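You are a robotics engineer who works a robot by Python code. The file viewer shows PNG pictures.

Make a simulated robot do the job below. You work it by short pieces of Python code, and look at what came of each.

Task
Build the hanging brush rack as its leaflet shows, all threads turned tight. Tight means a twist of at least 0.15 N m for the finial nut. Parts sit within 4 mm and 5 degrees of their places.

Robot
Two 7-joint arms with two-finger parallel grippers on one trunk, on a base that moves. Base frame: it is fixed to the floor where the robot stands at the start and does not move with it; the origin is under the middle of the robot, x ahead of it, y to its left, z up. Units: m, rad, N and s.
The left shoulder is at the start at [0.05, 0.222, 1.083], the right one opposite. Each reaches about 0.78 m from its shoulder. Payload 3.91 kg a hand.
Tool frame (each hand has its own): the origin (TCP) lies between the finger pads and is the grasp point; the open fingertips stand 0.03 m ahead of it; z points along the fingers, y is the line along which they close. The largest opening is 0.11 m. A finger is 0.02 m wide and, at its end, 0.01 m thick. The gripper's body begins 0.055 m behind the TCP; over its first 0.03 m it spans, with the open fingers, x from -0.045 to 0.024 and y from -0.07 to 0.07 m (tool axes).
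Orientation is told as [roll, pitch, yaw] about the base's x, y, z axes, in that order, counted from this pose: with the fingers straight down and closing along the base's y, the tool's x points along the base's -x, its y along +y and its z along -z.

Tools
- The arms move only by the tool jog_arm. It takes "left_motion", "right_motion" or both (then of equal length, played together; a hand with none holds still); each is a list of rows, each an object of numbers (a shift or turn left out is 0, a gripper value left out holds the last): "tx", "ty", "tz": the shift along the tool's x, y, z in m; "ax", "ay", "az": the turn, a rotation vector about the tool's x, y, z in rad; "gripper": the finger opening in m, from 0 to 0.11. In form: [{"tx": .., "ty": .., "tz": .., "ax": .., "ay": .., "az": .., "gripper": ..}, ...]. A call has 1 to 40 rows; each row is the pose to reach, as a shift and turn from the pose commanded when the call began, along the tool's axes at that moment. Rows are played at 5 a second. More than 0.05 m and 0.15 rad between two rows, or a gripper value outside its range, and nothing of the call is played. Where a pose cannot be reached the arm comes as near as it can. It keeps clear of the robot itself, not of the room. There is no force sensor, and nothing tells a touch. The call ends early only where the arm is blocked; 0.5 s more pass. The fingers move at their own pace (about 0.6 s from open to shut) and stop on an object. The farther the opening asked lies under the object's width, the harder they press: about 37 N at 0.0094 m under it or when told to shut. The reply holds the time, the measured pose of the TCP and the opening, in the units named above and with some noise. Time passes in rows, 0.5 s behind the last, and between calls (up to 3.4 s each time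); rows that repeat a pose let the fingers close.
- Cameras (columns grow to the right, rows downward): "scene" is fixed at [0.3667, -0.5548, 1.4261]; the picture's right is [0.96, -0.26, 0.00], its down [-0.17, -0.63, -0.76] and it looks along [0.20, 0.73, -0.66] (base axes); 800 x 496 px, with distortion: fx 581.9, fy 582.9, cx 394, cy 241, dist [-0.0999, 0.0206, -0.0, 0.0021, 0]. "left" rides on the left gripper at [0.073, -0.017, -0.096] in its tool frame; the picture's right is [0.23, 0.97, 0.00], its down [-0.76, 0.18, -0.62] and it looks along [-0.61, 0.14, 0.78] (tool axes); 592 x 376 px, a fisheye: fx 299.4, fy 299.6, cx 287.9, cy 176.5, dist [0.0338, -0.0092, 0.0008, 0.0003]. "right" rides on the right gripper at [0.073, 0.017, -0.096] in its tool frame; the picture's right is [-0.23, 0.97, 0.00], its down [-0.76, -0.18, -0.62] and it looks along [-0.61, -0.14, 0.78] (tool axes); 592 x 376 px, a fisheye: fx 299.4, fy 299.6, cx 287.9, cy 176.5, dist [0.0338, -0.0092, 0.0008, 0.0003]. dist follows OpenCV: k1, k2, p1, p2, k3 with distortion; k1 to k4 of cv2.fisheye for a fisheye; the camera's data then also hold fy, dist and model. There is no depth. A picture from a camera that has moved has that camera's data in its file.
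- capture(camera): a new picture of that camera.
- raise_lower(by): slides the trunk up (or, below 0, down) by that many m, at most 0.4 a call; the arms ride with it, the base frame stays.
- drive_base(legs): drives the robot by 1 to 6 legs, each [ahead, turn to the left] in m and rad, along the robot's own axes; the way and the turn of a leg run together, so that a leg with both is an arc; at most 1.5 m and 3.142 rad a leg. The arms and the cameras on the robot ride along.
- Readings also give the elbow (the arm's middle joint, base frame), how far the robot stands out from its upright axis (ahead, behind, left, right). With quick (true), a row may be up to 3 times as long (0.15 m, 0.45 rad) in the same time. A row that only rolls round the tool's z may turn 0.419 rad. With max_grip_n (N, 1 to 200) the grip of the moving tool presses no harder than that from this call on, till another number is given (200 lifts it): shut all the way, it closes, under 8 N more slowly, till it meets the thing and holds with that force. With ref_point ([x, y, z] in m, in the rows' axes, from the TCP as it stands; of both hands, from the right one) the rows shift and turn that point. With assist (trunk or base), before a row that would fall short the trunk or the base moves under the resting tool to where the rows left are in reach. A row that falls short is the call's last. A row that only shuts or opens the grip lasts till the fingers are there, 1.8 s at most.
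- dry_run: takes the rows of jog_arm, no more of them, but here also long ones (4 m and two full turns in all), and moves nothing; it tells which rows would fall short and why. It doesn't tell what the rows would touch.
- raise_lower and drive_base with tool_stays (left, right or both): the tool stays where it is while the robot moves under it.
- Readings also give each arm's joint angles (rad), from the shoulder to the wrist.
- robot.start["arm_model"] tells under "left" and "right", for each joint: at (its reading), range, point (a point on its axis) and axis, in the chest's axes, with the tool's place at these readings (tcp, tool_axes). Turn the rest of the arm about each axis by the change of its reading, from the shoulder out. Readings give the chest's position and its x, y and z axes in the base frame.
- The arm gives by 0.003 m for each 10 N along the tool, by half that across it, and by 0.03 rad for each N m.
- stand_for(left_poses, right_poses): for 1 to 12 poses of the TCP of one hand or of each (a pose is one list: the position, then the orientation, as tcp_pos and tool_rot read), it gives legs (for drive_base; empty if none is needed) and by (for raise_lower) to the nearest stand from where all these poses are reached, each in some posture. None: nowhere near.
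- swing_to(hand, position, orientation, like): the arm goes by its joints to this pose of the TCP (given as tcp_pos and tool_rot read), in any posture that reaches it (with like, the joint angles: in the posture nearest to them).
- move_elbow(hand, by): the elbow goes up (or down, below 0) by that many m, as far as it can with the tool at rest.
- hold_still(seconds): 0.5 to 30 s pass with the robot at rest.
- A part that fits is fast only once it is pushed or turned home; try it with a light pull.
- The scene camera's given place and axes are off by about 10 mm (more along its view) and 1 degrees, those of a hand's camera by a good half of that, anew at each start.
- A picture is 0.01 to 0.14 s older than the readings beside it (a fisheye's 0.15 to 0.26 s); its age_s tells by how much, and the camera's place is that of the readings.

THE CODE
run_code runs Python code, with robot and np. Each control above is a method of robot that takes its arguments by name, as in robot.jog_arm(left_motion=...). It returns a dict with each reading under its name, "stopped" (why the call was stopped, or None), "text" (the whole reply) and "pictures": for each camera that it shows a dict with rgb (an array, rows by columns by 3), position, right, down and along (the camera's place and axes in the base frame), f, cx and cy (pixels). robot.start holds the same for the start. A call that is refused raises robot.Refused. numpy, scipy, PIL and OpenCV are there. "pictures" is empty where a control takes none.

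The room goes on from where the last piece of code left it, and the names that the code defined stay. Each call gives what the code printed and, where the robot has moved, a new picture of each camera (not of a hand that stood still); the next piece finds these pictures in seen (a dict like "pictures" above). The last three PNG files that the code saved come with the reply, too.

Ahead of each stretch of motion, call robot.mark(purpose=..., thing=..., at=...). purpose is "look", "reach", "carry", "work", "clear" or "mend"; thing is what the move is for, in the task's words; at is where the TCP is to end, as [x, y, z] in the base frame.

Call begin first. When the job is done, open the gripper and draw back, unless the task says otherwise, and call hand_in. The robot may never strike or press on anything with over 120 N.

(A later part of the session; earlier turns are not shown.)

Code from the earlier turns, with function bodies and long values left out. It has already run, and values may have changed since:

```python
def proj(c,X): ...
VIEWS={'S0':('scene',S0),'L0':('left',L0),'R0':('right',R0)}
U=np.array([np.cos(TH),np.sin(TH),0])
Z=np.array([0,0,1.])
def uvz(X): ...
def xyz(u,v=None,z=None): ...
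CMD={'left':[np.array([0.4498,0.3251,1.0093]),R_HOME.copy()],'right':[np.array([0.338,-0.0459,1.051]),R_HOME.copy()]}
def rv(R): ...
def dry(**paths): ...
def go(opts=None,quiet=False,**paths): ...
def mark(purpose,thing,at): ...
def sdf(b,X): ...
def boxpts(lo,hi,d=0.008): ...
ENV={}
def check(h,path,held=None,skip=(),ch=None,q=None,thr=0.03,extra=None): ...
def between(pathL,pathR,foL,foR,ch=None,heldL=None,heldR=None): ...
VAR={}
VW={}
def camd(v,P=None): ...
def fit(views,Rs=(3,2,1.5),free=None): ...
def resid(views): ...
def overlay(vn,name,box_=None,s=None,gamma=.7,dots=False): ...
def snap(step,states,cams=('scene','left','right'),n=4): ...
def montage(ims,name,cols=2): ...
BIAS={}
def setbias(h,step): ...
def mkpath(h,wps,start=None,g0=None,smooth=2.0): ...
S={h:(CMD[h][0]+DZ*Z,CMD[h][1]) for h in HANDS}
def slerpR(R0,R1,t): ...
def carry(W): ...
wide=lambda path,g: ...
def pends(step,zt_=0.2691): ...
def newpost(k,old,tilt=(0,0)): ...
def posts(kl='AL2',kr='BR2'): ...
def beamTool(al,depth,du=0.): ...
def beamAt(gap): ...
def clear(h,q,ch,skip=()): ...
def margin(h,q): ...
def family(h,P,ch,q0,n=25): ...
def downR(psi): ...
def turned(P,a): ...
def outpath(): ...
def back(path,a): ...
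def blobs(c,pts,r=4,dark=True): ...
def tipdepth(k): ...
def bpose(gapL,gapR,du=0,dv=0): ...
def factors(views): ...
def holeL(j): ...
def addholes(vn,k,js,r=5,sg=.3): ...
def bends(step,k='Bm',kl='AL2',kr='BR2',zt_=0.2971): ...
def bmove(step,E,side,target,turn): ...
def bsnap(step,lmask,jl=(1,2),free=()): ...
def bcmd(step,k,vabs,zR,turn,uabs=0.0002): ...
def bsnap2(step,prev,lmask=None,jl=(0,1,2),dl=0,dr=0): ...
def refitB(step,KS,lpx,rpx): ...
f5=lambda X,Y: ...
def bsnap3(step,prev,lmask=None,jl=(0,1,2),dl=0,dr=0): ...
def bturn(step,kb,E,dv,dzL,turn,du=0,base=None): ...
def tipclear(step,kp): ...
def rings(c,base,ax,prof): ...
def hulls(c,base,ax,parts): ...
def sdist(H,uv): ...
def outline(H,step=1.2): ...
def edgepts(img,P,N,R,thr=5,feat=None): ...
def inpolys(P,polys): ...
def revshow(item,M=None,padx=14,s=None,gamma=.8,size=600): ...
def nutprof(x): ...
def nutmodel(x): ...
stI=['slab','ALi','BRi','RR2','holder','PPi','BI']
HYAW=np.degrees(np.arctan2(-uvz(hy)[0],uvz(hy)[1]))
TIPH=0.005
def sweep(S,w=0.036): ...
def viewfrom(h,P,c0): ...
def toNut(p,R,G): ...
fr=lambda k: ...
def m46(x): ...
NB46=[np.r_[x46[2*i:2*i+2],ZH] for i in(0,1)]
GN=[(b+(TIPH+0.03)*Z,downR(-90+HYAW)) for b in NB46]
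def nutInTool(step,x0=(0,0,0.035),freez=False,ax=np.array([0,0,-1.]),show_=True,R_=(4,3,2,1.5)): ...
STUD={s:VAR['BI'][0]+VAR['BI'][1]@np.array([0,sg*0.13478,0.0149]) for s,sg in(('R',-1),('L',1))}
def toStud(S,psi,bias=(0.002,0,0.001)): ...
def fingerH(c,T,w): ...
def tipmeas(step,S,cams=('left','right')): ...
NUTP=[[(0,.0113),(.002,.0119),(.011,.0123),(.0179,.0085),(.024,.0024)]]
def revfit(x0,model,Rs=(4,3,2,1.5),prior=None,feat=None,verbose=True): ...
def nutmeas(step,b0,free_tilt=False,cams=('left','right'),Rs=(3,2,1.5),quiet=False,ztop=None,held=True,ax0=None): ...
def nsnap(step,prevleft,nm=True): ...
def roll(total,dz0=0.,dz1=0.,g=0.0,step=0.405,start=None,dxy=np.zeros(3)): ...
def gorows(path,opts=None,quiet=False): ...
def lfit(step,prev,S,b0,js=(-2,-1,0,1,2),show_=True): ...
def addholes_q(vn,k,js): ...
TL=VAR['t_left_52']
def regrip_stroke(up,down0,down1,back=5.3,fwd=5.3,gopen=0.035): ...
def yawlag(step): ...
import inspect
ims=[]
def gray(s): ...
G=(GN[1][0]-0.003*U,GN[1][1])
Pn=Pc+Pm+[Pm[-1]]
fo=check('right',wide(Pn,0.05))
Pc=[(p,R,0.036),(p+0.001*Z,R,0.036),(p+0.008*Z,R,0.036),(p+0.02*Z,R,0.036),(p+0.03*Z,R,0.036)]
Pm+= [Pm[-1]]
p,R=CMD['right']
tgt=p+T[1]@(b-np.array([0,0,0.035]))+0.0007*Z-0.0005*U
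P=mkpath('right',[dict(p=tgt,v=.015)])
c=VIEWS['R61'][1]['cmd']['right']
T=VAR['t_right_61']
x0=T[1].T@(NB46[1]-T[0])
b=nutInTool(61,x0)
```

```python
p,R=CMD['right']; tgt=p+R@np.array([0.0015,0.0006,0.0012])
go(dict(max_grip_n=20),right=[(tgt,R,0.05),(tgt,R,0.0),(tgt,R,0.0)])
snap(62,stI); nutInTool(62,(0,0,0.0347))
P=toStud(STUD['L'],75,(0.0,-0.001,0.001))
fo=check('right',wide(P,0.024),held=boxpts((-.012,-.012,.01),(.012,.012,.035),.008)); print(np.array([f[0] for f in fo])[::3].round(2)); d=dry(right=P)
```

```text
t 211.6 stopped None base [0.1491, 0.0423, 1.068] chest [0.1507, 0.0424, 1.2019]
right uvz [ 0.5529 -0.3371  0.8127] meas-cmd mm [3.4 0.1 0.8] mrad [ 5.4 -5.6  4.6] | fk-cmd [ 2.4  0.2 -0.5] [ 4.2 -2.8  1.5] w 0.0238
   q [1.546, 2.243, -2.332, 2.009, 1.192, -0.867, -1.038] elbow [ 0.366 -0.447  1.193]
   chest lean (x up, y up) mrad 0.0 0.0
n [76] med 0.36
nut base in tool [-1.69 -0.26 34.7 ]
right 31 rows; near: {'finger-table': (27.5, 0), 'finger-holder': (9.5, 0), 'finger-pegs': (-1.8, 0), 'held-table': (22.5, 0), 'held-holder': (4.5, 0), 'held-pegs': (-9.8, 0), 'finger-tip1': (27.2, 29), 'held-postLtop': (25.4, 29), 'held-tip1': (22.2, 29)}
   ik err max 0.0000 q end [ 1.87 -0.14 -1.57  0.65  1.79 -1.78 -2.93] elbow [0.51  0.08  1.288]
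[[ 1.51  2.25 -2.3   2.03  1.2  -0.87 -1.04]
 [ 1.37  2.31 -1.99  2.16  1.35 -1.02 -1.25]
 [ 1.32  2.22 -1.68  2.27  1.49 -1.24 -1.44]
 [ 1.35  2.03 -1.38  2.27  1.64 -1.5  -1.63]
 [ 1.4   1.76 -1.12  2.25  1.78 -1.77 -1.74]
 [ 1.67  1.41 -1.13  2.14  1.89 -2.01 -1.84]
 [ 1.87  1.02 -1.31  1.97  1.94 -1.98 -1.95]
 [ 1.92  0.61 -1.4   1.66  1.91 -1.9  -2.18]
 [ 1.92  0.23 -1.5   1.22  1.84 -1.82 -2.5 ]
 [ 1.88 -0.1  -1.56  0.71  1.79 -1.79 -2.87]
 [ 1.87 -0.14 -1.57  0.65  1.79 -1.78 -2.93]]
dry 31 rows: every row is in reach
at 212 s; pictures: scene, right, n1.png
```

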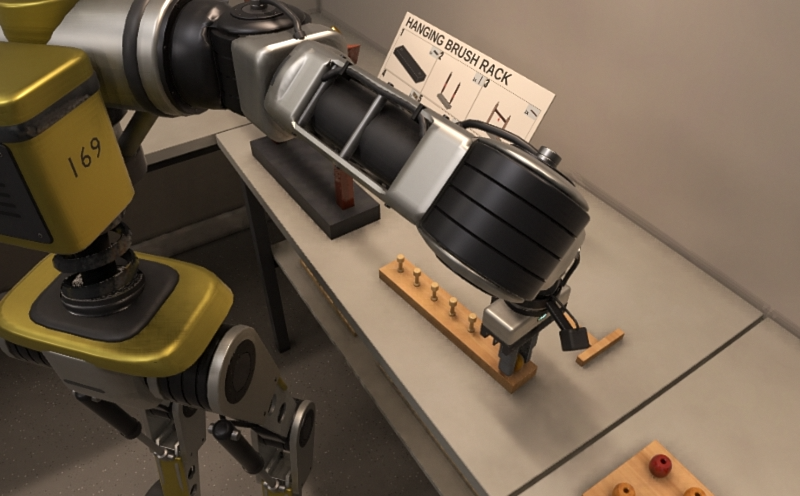

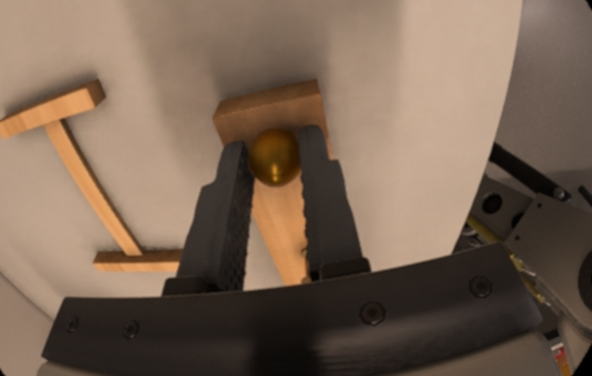

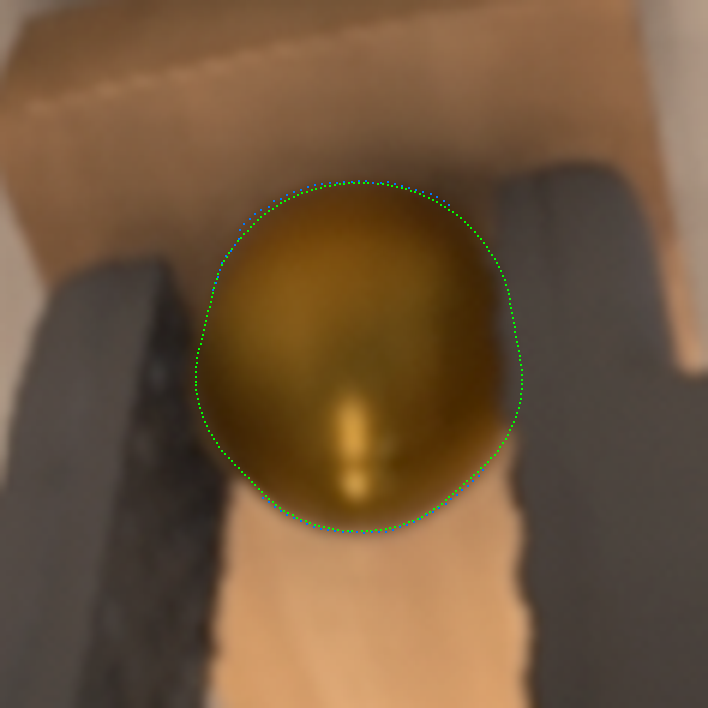

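```python
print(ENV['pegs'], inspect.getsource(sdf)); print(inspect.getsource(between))
P=toStud(STUD['L'],68,(0.0,-0.001,0.001))
print(np.array([uvz(a[0]) for a in P])[12:].round(3))
d=dry(right=P)
if 'every row' in d['text']:
    mark('carry','second finial nut',STUD['L']+0.04*Z)
    go(right=P)
    vs=nsnap(63,'t_left_58')
    S,ims=tipmeas(63,STUD['L']); 
    T=VAR['t_right_63']; b,ims2=nutmeas(63,T[0]+T[1]@np.array([-0.0003,0.0004,0.0327]))
    print('nut - stud',(uvz(b-S)*1e3).round(2)); montage(ims+ims2).save('n1.png')
```

```text
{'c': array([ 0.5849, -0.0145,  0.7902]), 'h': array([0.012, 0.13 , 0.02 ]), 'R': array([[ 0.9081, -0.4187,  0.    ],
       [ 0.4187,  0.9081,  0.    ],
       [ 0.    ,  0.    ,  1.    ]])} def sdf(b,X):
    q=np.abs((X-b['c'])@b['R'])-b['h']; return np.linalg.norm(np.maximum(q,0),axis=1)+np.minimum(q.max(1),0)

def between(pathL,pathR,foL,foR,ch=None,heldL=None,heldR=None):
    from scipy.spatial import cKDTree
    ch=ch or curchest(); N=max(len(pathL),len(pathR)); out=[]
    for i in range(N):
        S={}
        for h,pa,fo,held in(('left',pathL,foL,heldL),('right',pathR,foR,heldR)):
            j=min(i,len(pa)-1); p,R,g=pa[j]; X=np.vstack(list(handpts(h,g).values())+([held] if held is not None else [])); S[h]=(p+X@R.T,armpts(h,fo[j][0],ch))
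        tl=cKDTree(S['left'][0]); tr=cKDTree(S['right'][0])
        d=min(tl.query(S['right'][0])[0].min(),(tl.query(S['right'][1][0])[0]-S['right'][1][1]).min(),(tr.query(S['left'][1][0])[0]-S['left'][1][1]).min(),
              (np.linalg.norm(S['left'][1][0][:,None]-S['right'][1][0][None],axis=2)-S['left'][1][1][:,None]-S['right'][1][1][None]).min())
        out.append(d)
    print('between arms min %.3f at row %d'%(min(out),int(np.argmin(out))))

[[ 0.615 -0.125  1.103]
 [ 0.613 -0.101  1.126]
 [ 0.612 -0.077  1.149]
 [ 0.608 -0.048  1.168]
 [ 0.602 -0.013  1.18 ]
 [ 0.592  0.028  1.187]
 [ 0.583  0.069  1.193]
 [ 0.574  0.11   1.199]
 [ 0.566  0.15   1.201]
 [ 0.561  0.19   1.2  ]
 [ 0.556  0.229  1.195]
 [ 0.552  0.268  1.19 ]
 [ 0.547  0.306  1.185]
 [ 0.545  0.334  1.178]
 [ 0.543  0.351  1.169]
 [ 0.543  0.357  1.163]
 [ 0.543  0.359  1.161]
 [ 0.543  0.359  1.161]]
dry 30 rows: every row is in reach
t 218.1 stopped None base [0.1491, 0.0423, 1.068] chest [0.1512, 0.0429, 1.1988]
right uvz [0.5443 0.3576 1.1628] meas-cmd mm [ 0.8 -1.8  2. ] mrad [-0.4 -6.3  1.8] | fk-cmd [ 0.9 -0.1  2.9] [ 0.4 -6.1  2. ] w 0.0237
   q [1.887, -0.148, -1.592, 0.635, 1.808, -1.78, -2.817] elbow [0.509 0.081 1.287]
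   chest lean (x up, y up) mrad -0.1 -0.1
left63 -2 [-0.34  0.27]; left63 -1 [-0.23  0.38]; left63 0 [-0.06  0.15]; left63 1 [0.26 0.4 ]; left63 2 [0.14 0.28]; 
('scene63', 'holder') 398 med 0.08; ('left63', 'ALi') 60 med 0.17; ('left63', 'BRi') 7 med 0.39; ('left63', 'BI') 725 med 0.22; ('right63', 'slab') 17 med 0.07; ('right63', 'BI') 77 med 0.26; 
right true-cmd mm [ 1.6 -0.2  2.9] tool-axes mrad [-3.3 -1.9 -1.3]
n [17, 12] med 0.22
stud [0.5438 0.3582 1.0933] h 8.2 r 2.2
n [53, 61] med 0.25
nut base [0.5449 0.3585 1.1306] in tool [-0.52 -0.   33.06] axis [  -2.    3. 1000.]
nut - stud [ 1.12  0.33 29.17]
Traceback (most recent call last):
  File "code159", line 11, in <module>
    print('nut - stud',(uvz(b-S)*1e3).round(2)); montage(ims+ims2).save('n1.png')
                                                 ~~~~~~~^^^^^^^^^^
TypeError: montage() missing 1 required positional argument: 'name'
at 218 s; pictures: scene, right
```

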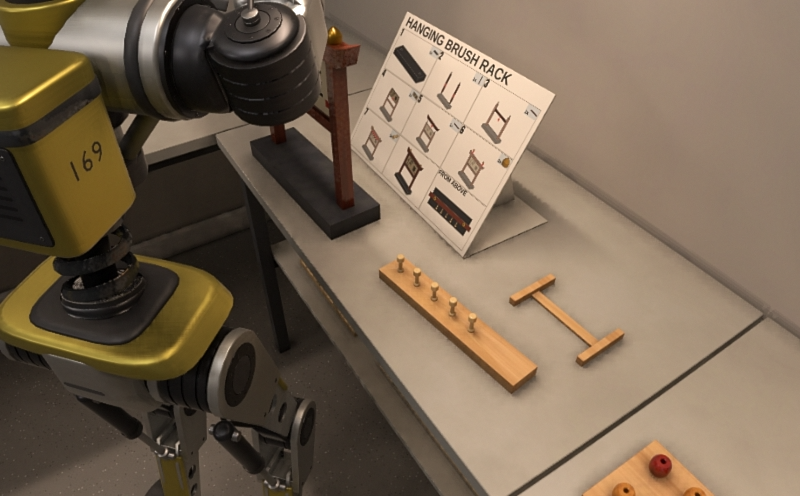

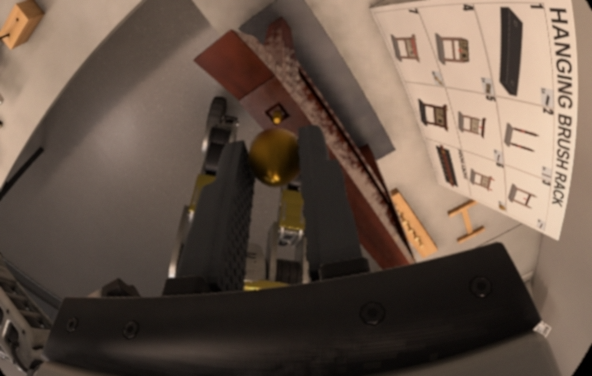

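```python
montage(ims+ims2,'n1.png')
for s in (50,51,52):
    e=VIEWS[f'R{s}'][1]; print(s,uvz(e['cmd']['right'][0]).round(4),(uvz(VAR[f't_right_{s}'][0]-e['cmd']['right'][0])*1e3).round(1))
print(uvz(CMD['right'][0]))
```

```text
50 [0.5404 0.0888 1.1605] [-0.2 -3.5  1. ]
51 [0.5421 0.091  1.1345] [-0.9 -1.5  2.6]
52 [0.543  0.0891 1.1293] [-1.1 -1.1 -0.3]
[0.5435 0.3593 1.1608]
at 218 s; pictures: n1.png
```

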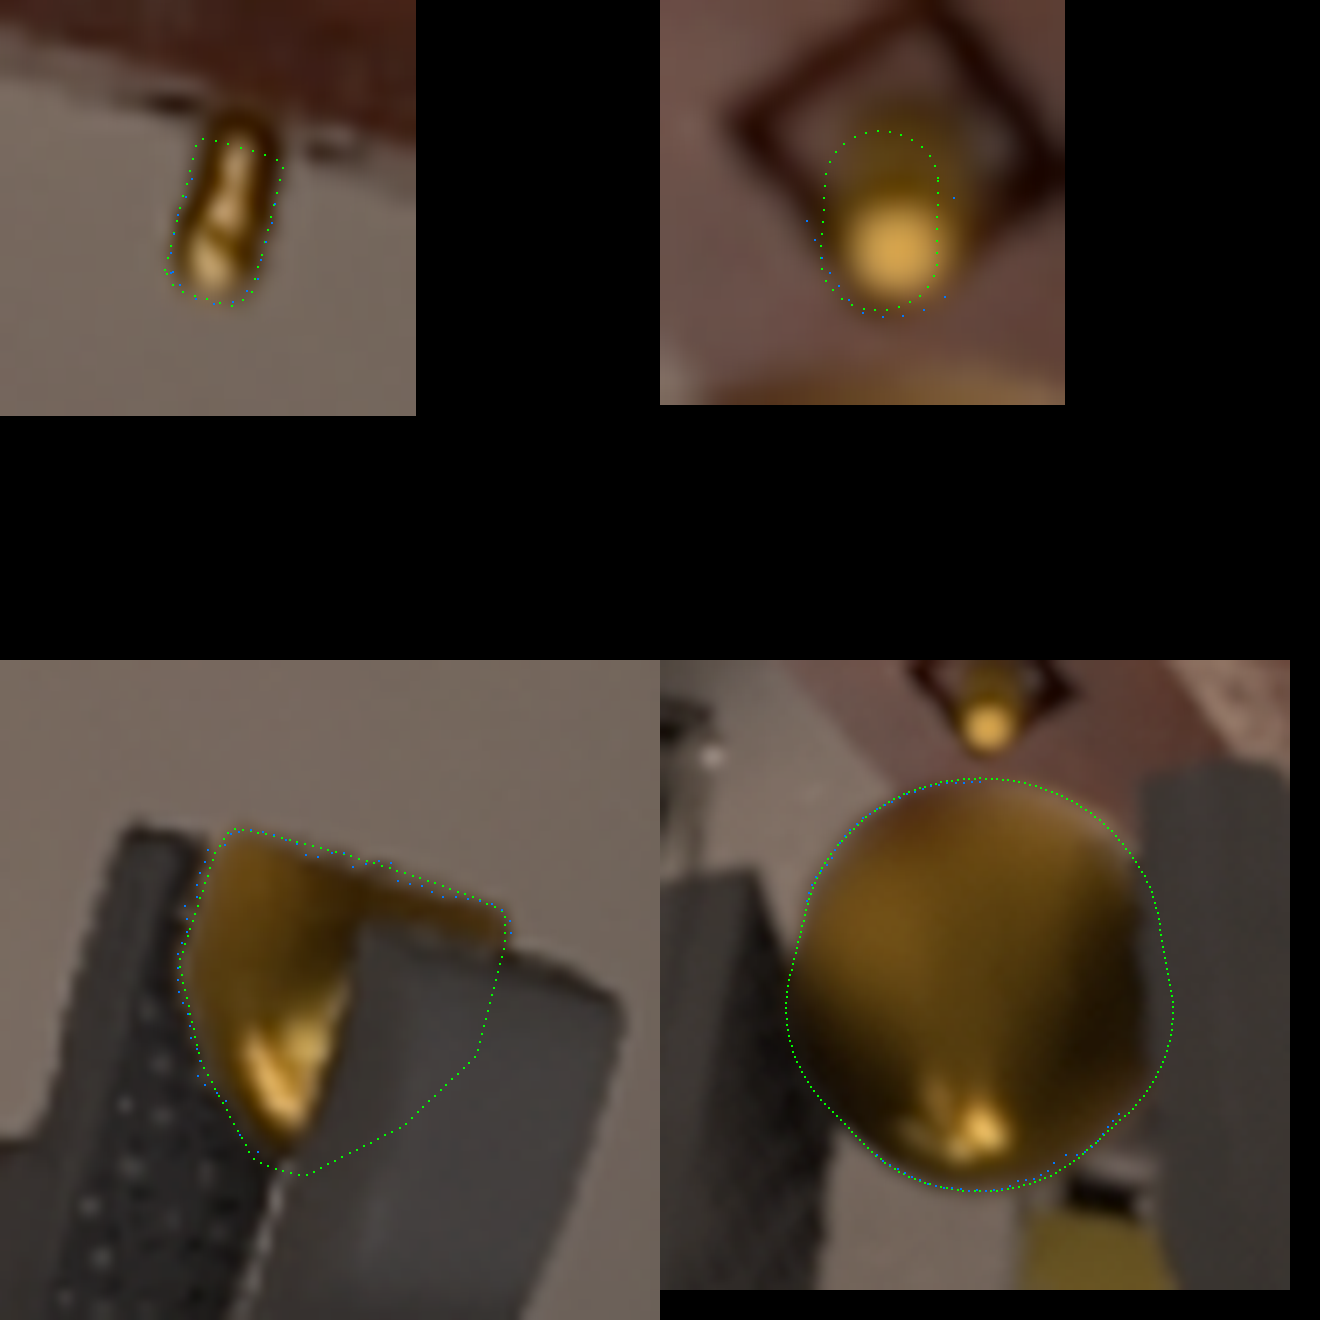

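```python
SL=S+xyz(0.0002,-0.0001,0); p,R=CMD['right']; tgt=p+(SL-b)+0.002*Z
P=mkpath('right',[dict(p=tgt,v=.012)]); d=dry(right=P)
if 'every row' in d['text']:
    go(right=P+[P[-1]])
    vs=nsnap(64,'t_left_63')
    S2,ims=tipmeas(64,np.r_[SL[:2],STUD['L'][2]],cams=('left',)); 
    T=VAR['t_right_64']; b,ims2=nutmeas(64,T[0]+T[1]@np.array([-0.0005,0.0,0.033]))
    print('nut - stud',(uvz(b-SL)*1e3).round(2),(uvz(b-S2)*1e3).round(2)); montage(ims+ims2,'n1.png')
```

```text
dry 5 rows: every row is in reach
t 219.3 stopped None base [0.1491, 0.0423, 1.068] chest [0.1514, 0.0417, 1.2013]
right uvz [0.5429 0.3577 1.136 ] meas-cmd mm [ 0.3 -1.2  2.4] mrad [-0.  -5.4  1.8] | fk-cmd [ 1.  -2.2  2.5] [-1.9 -6.4  0.9] w 0.0237
   q [1.843, -0.103, -1.621, 0.742, 1.806, -1.719, -2.765] elbow [0.521 0.075 1.28 ]
   chest lean (x up, y up) mrad 0.0 0.0
left64 -2 [-0.37  0.99]; left64 -1 [-0.35  1.12]; left64 0 [-0.38  1.01]; left64 1 [-0.22  0.97]; left64 2 [-0.39  0.73]; 
('scene64', 'holder') 398 med 0.08; ('left64', 'ALi') 59 med 0.17; ('left64', 'BRi') 7 med 0.33; ('left64', 'BI') 727 med 0.21; ('right64', 'slab') 26 med 0.08; ('right64', 'BI') 87 med 0.26; 
right true-cmd mm [ 1.4 -1.4  2.7] tool-axes mrad [-4.8 -5.3 -1.5]
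n [17] med 0.13
stud [0.531  0.3545 1.0933] h 8.2 r 1.9
n [51, 37] med 0.19
nut base [0.5443 0.3575 1.1041] in tool [ 0.27  0.09 32.24] axis [  -2.    7. 1000.]
nut - stud [ 0.27 -0.64  2.61] [13.23  3.01  2.56]
at 219 s; pictures: scene, right, n1.png
```

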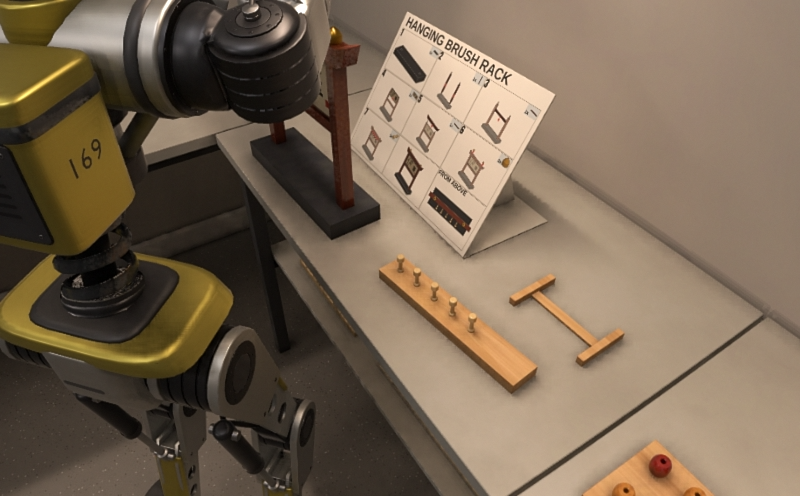

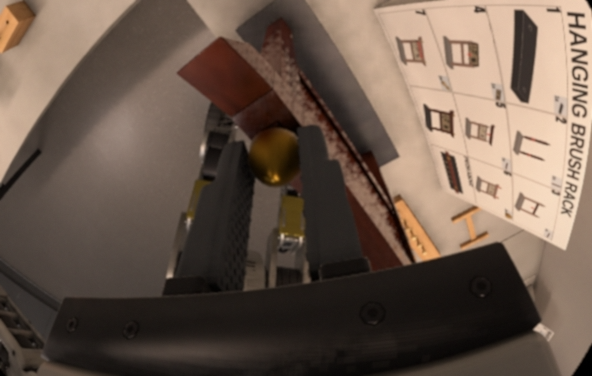

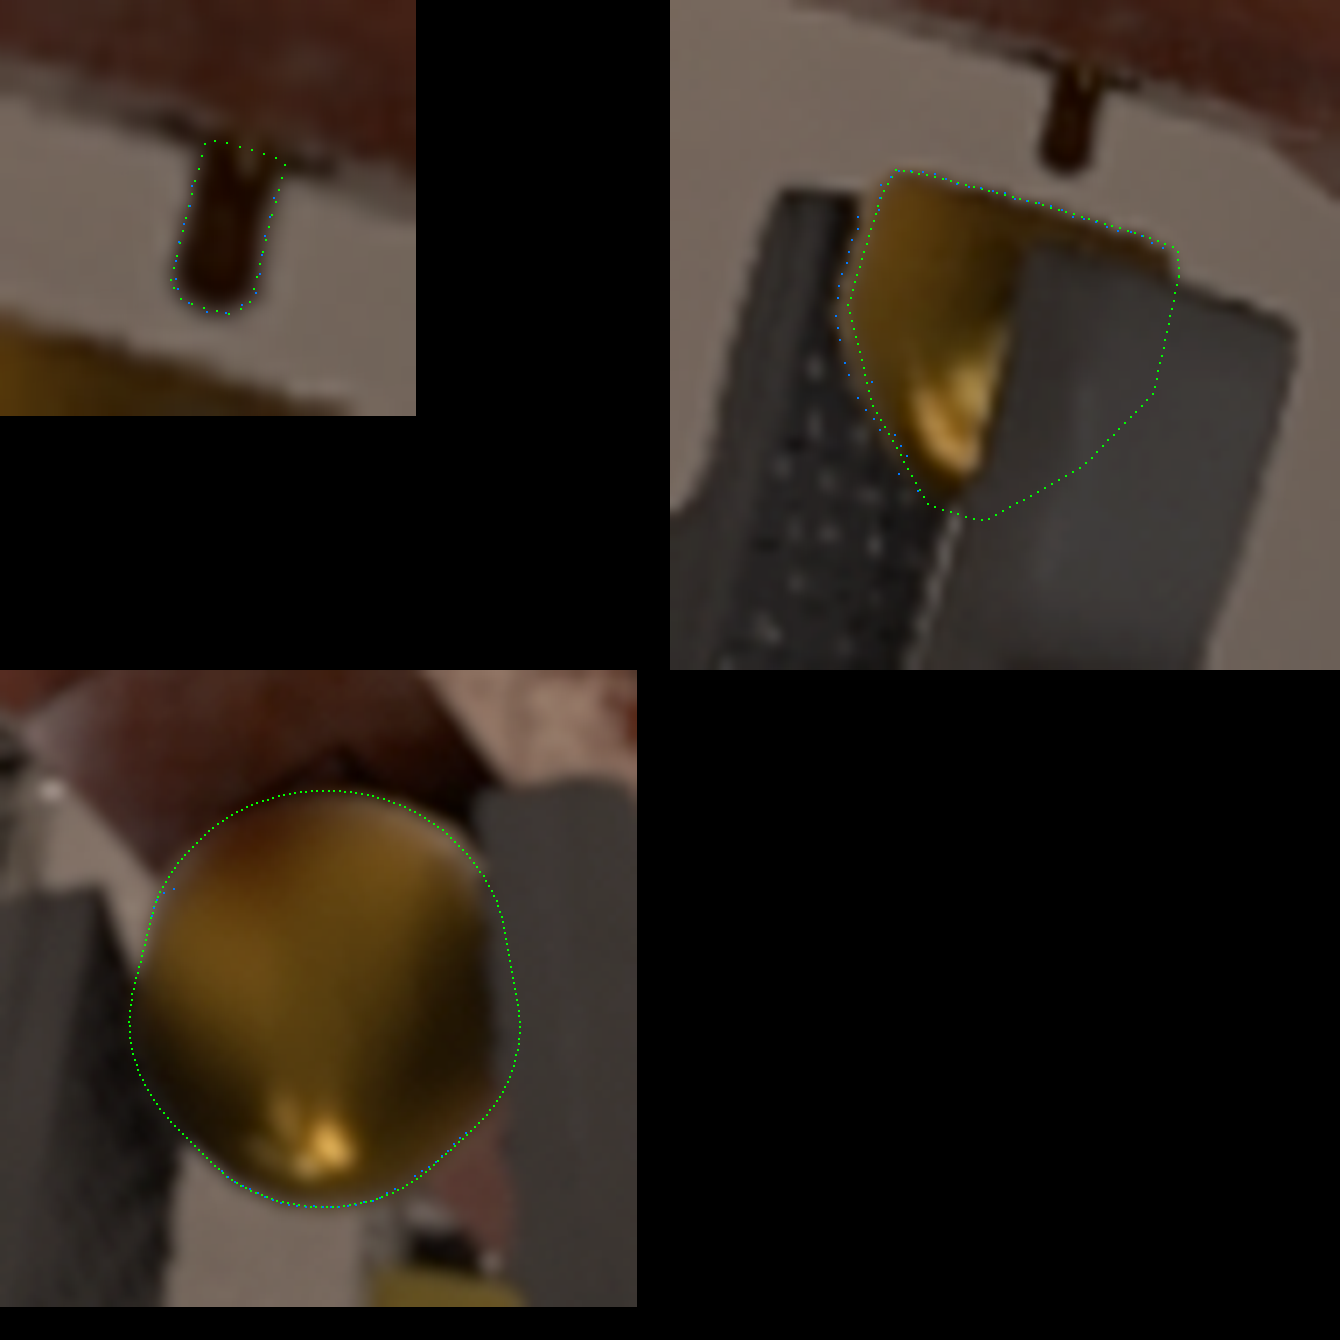

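```python
for it in range(2):
    addholes('left64','BI',(-2,-1,0,1,2)); fit(['left64'],(4,3,2,1.5),free=lambda k:k=='t_left_64')
resid(['left64'])
for s in (63,64): print(s,uvz(VAR[f't_left_{s}'][0]).round(4),(rv(VAR[f't_left_{s}'][1]@TL[1].T)*1e3).round(1))
overlay('left64','n2.png',(60,0,520,170),4)
def lateral(step,S,b):
    """left camera only: stud tip and nut base across the line of sight"""
    vn=f'left{step}'; c=camd(vn); img=VW[vn]['img']; los=S-np.array(c['position']); los[2]=0; los/=np.linalg.norm(los); lat=np.cross(Z,los)
    S0=np.r_[S[:2],STUD['L'][2]]
    m1=lambda x:[(c,img,S0+x[0]*lat,Z,[[(0.001,.002),(x[1]-.0007,.002),(x[1],.0013)]],lambda P:np.linalg.norm(P-proj(c,S0),axis=1)>3.5)]
    x1,M1,_=revfit([0,.008],m1,(3,2,1.5),feat=(-.3,-.1,1))
    T=VAR[f't_right_{step}']; FH=fingerH(c,T,VW[vn]['c']['rd']['right_width']); yy=(np.array(c['position'])-T[0])@T[1][:,1]
    if abs(yy)>0.04: FH=FH[0:2] if yy>0 else FH[2:4]
    m2=lambda x:[(c,img,b+x[0]*lat+x[1]*Z,Z,NUTP,lambda P:sdist(FH,P)>1.5)]
    x2,M2,_=revfit([0,0],m2,(3,2,1.5))
    print('lat dir',uvz(lat).round(2),'stud lat %.2f h %.2f | nut lat %.2f dz %.2f | nut-stud lat %.2f gap %.2f'%(x1[0]*1e3,x1[1]*1e3,x2[0]*1e3,x2[1]*1e3,((b-S0)@lat+x2[0]-x1[0])*1e3,(b[2]+x2[1]-S0[2]-x1[1])*1e3))
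    return [revshow(m1(x1)[0],M1[0],padx=8,size=420),revshow(m2(x2)[0],M2[0],padx=16,size=700)]
ims=lateral(64,SL,b)+lateral(63,SL,VAR['t_right_63'][0]+VAR['t_right_63'][1]@np.array([-0.0005,0,0.033])); montage(ims,'n1.png')
for s in (63,64): nutInTool(s,(0,0,0.033),show_=False)
print(uvz(VAR['t_right_64'][0]+VAR['t_right_64'][1]@np.array([-0.0005,0,0.033])-SL)*1e3)
```

```text
left64 -2 [-0.27  0.63]; left64 -1 [-0.23  0.74]; left64 0 [-0.24  0.61]; left64 1 [-0.06  0.56]; left64 2 [-0.22  0.32]; 
left64 -2 [-0.27  0.63]; left64 -1 [-0.23  0.74]; left64 0 [-0.24  0.61]; left64 1 [-0.06  0.56]; left64 2 [-0.22  0.32]; 
('left64', 'ALi') 59 med 0.17; ('left64', 'BRi') 7 med 0.33; ('left64', 'BI') 727 med 0.21; 
63 [0.4244 0.2742 1.1385] [-0.6 -0.2  1.8]
64 [0.4243 0.2743 1.1382] [-0.6 -0.3  1.9]
n [16] med 0.10
n [51] med 0.15
lat dir [-0.29  0.96  0.  ] stud lat 0.23 h 7.46 | nut lat -1.09 dz 0.04 | nut-stud lat -2.01 gap 3.38
n [18] med 0.13
n [55] med 0.39
lat dir [-0.29  0.96  0.  ] stud lat 0.28 h 8.18 | nut lat -0.23 dz 0.10 | nut-stud lat -0.34 gap 29.32
n [60] med 0.21
nut base in tool [-0.46 -0.04 33.  ]
n [37] med 0.13
nut base in tool [-0.32 -0.18 33.  ]
[-0.1005 -1.3282  1.8534]
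at 219 s; pictures: n2.png, n1.png
```

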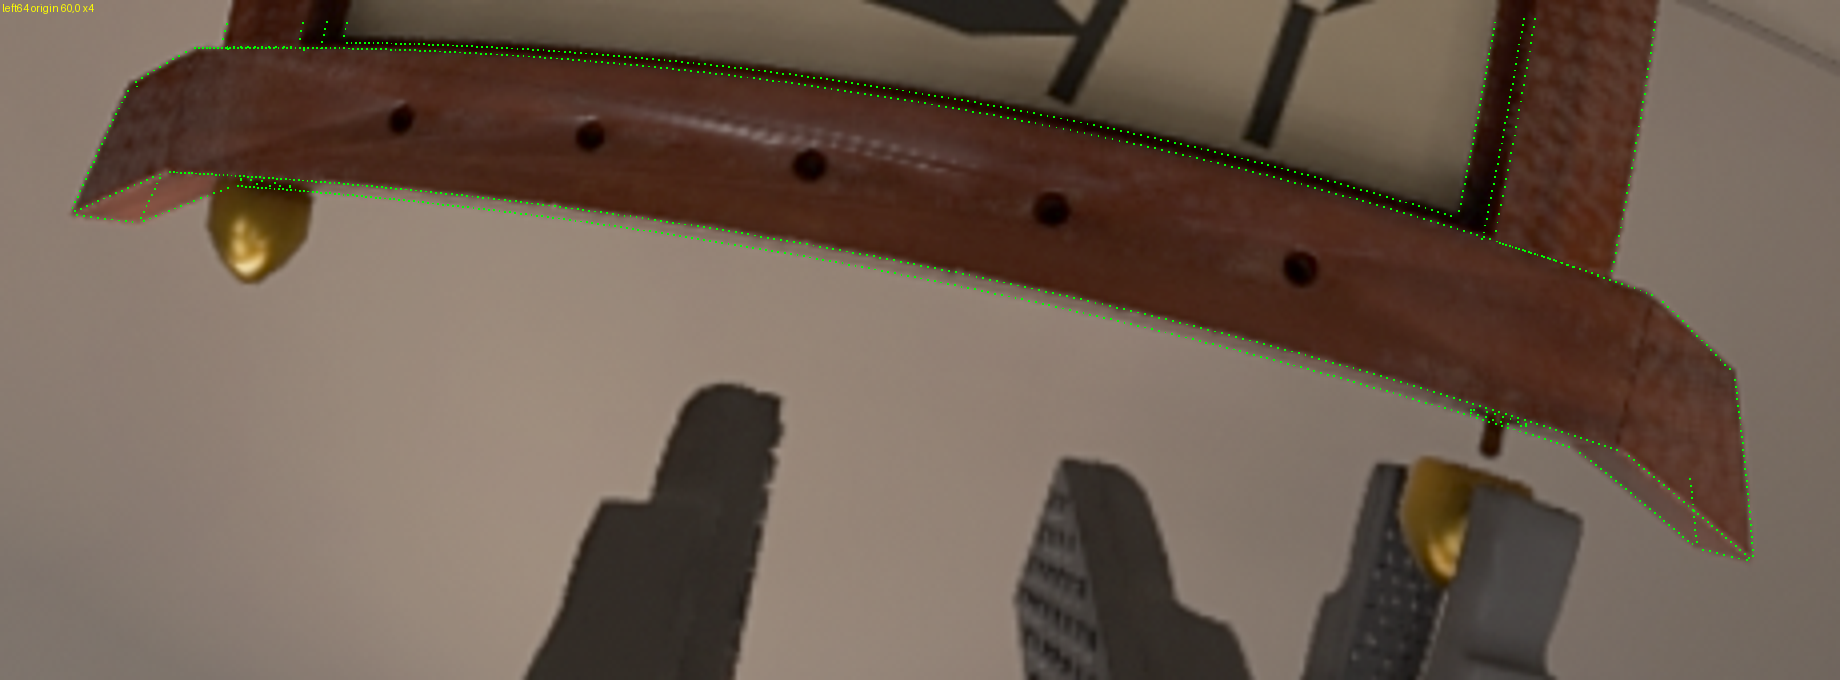

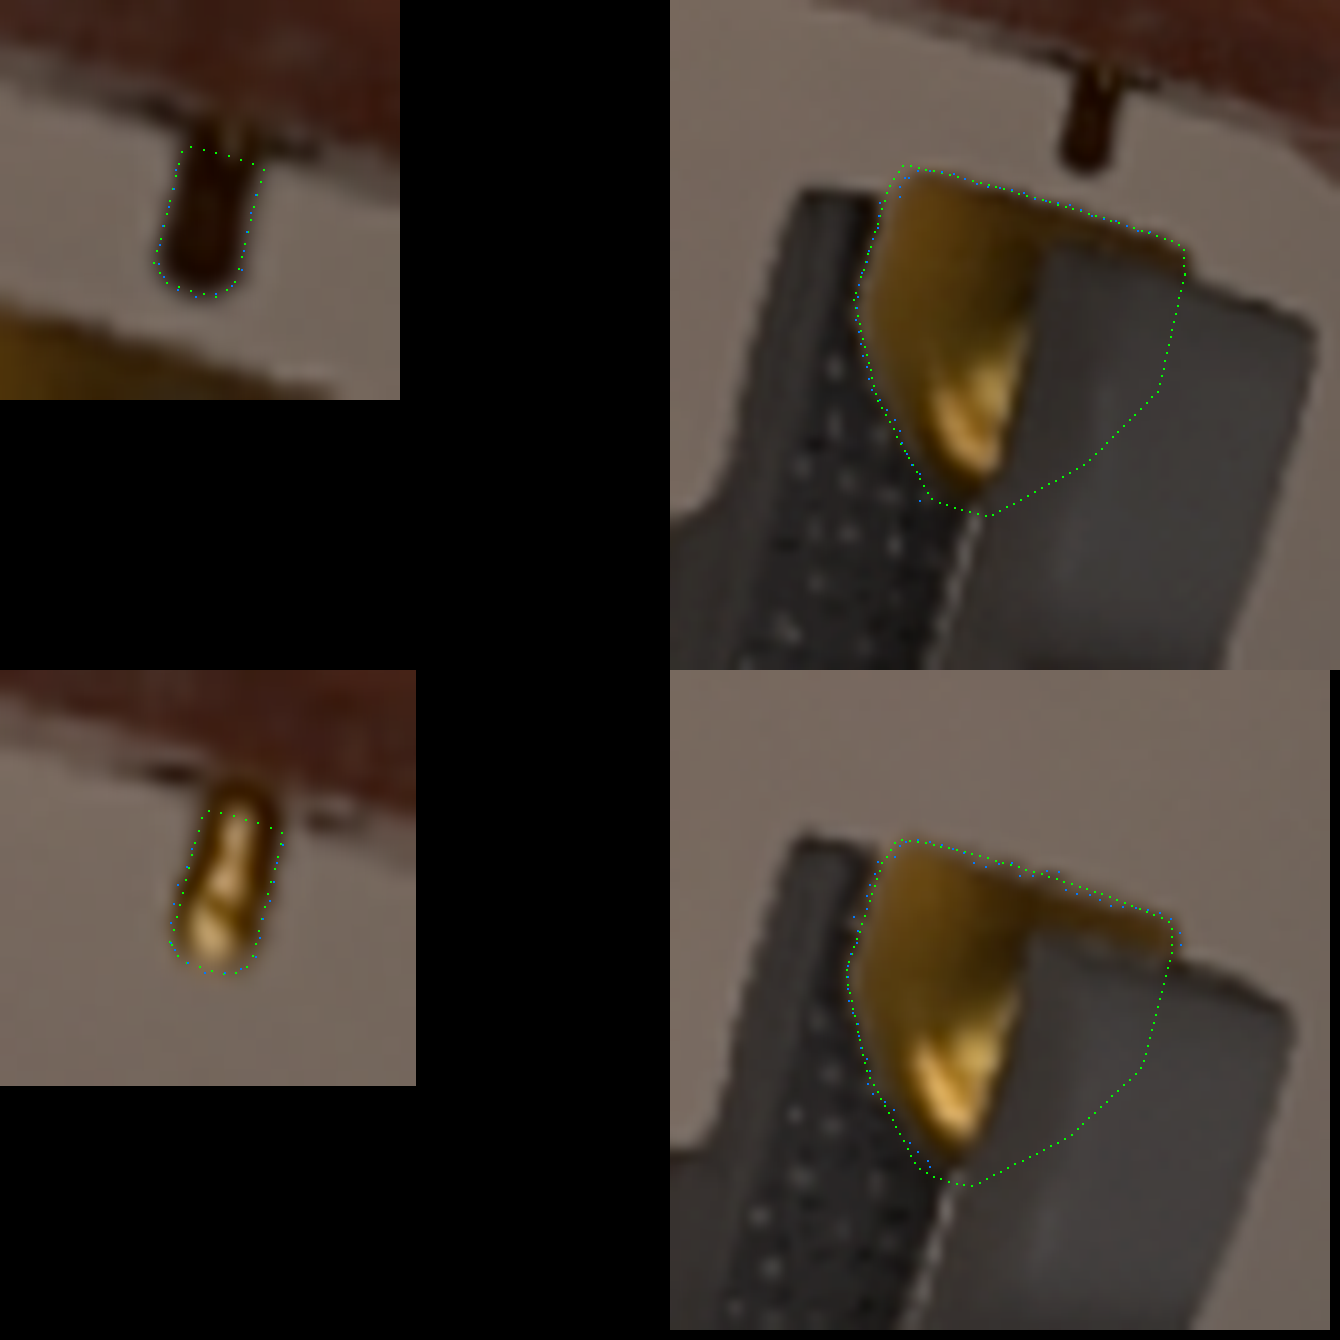

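```python
p,R=CMD['right']; dl=xyz(-0.0003,0.0017,0)
P=[(p+dl,R,0.0),(p+dl-0.001*Z,R,0.0),(p+dl-0.003*Z,R,0.0),(p+dl-0.0055*Z,R,0.0),(p+dl-0.0078*Z,R,0.0),(p+dl-0.0078*Z,R,0.0)]
go(right=P)
vs=nsnap(65,'t_left_64'); TL=VAR['t_left_65']
k,h,im=lfit(65,'BI',STUD['L'],0.0035); 
T=VAR['t_right_65']; b,ims2=nutmeas(65,T[0]+T[1]@np.array([-0.0005,0.0,0.033])); print((uvz(b-SL)*1e3).round(2)); montage([im]+ims2,'n1.png')
```

```text
t 220.6 stopped None base [0.1491, 0.0423, 1.068] chest [0.1514, 0.0416, 1.2014]
right uvz [0.5439 0.3586 1.129 ] meas-cmd mm [ 1.6 -2.   3.2] mrad [-0.  -5.4  1.8] | fk-cmd [ 0.9 -2.7  4.3] [-0.8 -6.   0.6] w 0.0233
   q [1.831, -0.103, -1.621, 0.747, 1.798, -1.709, -2.761] elbow [0.52  0.074 1.277]
   chest lean (x up, y up) mrad 0.1 0.0
left65 -2 [-0.54  0.32]; left65 -1 [-0.53  0.34]; left65 0 [-0.53  0.13]; left65 1 [-0.18  0.02]; left65 2 [-0.05 -0.05]; 
('scene65', 'holder') 398 med 0.08; ('left65', 'ALi') 57 med 0.14; ('left65', 'BRi') 7 med 0.42; ('left65', 'BI') 706 med 0.22; ('right65', 'slab') 143 med 0.08; ('right65', 'BI') 181 med 0.30; 
right true-cmd mm [ 0.1 -1.4  2.6] tool-axes mrad [-7.8 -4.2 -2.7]
step 65: nut base above beam 2.92 mm, lateral -0.50, n 24 | beam end off [-0.25 -0.12  0.05]
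n [50, 34] med 0.16
nut base [0.542  0.3582 1.0948] in tool [-0.87 -0.17 33.58] axis [  -6.    7. 1000.]
[-1.96  0.14 -6.63]
at 221 s; pictures: scene, right, n1.png
```

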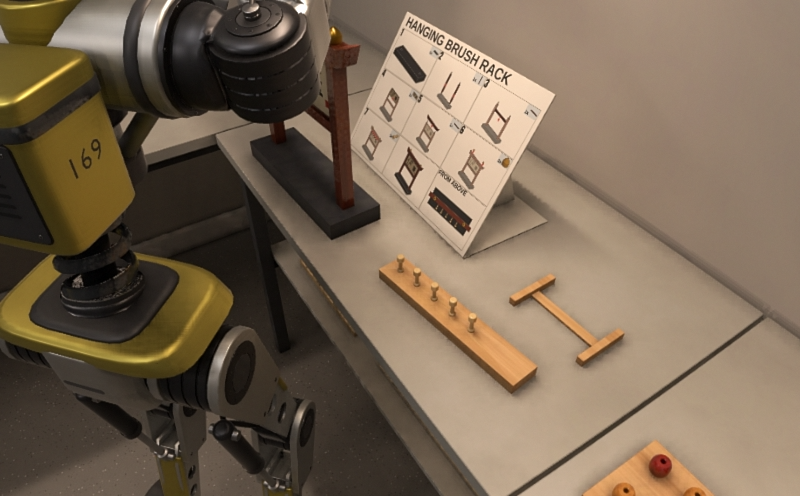

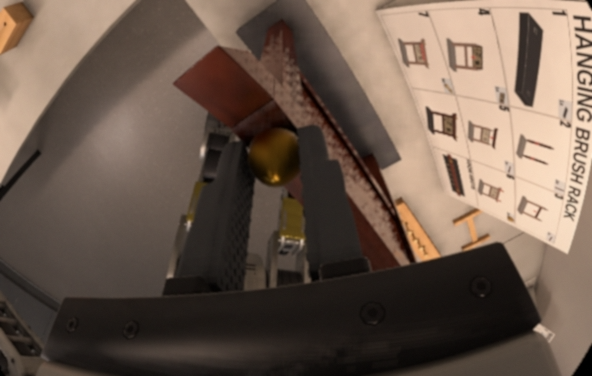

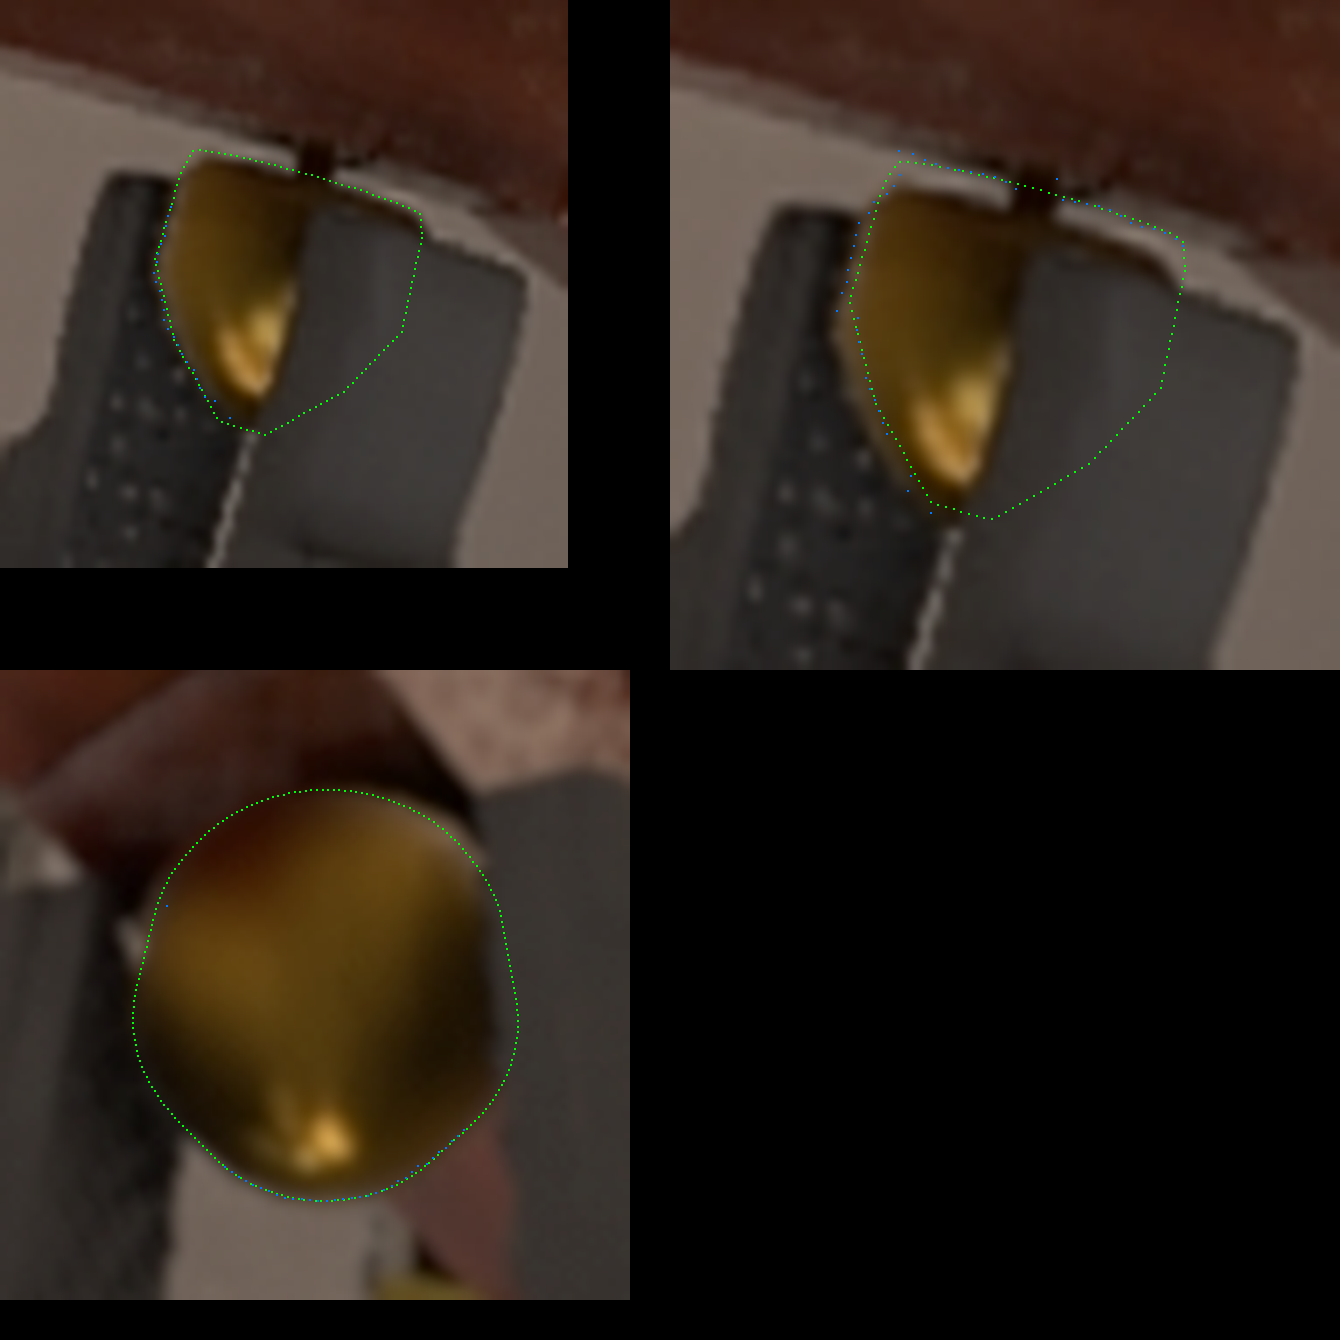

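```python
P=roll(5.5,0.0008,0.0008); P+=[P[-1]]*2
d=dry(right=P)
if 'every row' in d['text']:
    mark('work','finial nut on the left post',CMD['right'][0])
    gorows(P)
    def track(step,h0,S=STUD['L']):
        snap(step,stI); c=VIEWS[f'R{step}'][1]['cmd']['right']; VAR[f't_right_{step}']=(c[0]+BIAS['right'][0],c[1]@BIAS['right'][1]); yawlag(step)
        print('   vis',(uvz(VAR[f't_right_{step}'][0]-c[0])*1e3).round(1))
        k,h,im=lfit(step,'BI',S,h0); im.save('n1.png'); return h
    h=track(66,0.0023)
```

```text
dry 17 rows: every row is in reach
t 224.1 stopped None base [0.1491, 0.0423, 1.068] chest [0.1508, 0.0399, 1.1984]
right uvz [0.5428 0.3595 1.1285] meas-cmd mm [ 0.6 -1.1  4.3] mrad [ 1.8 -6.8 -7.3] | fk-cmd [-0.6 -3.   3.2] [-1.1 -7.6 -5.7] w 0.0233
   q [1.981, -0.147, -2.011, 0.737, 2.199, -1.566, 2.676] elbow [0.506 0.072 1.309]
   chest lean (x up, y up) mrad 0.6 0.3
66 true-cmd tool axes mrad [-3.8 -3.5 -8.9] [0.12 0.1  0.44 1.7  0.95 0.99]
   vis [ 1.  -1.4  3.6]
step 66: nut base above beam 7.42 mm, lateral 0.25, n 12 | beam end off [-0.1   0.84 -0.29]
at 224 s; pictures: scene, right, n1.png
```

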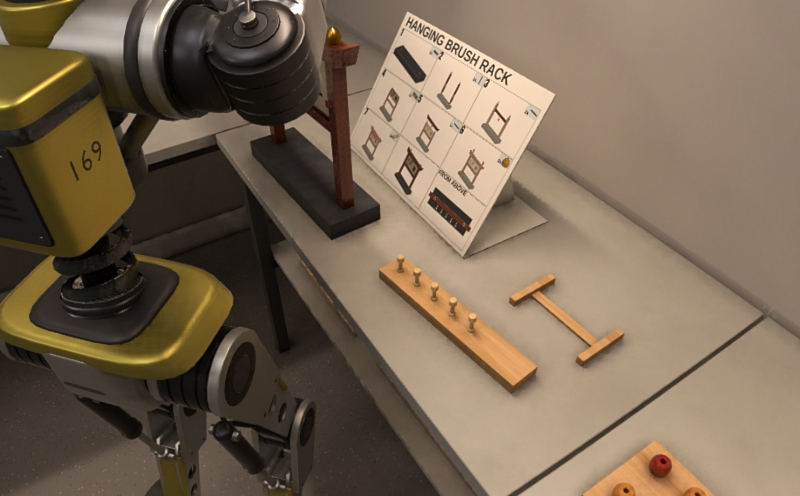

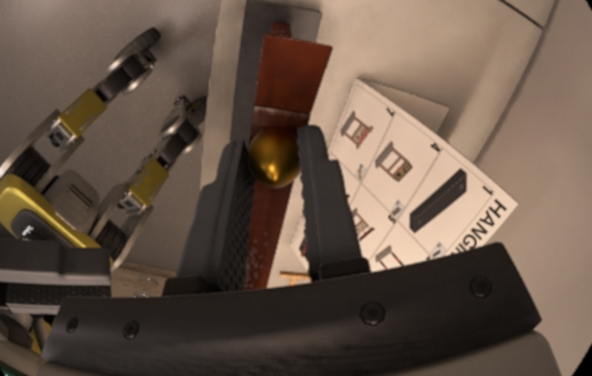

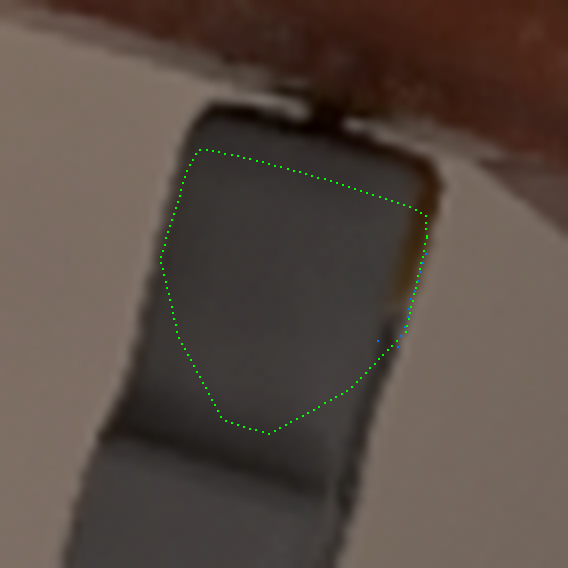

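```python
print(uvz(CMD['right'][0]))
def backroll(up,back=5.3,gopen=0.035):
    p,R=CMD['right']; P=[(p+up*.3*Z,R,gopen),(p+up*.8*Z,R,gopen)]
    return P+roll(-back,-up*.2,0,gopen,start=P[-1][:2])
def fwdroll(down0,down1,fwd=5.3,start=None):
    p,R=start or CMD['right']; P=[(p,R,0.0)]; return P+roll(fwd,down0,down1,0.0,start=(p,R))
P=backroll(0.0048); P+=[P[-1]]
d=dry(right=P)
if 'every row' in d['text']:
    gorows(P); h=track(67,0.0022)
```

```text
[0.5423 0.3606 1.1242]
dry 18 rows: every row is in reach
t 228.1 stopped None base [0.1491, 0.0423, 1.068] chest [0.1512, 0.0419, 1.1973]
right uvz [0.543  0.3599 1.1311] meas-cmd mm [ 0.7 -0.7  2.1] mrad [ 2.8 -3.   5.8] | fk-cmd [ 1.1 -1.2  2.3] [ 2.4 -2.3  3.5] w 0.0357
   q [1.84, -0.112, -1.62, 0.724, 1.806, -1.716, -2.576] elbow [0.519 0.075 1.274]
   chest lean (x up, y up) mrad -0.1 0.2
67 true-cmd tool axes mrad [-5.4  1.2  5.2] [0.19 0.09 0.36 0.7  0.89 0.77]
   vis [-0.8 -0.4  1.2]
step 67: nut base above beam 2.34 mm, lateral -0.27, n 41 | beam end off [ 0.68  0.1  -0.09]
at 228 s; pictures: scene, right, n1.png
```

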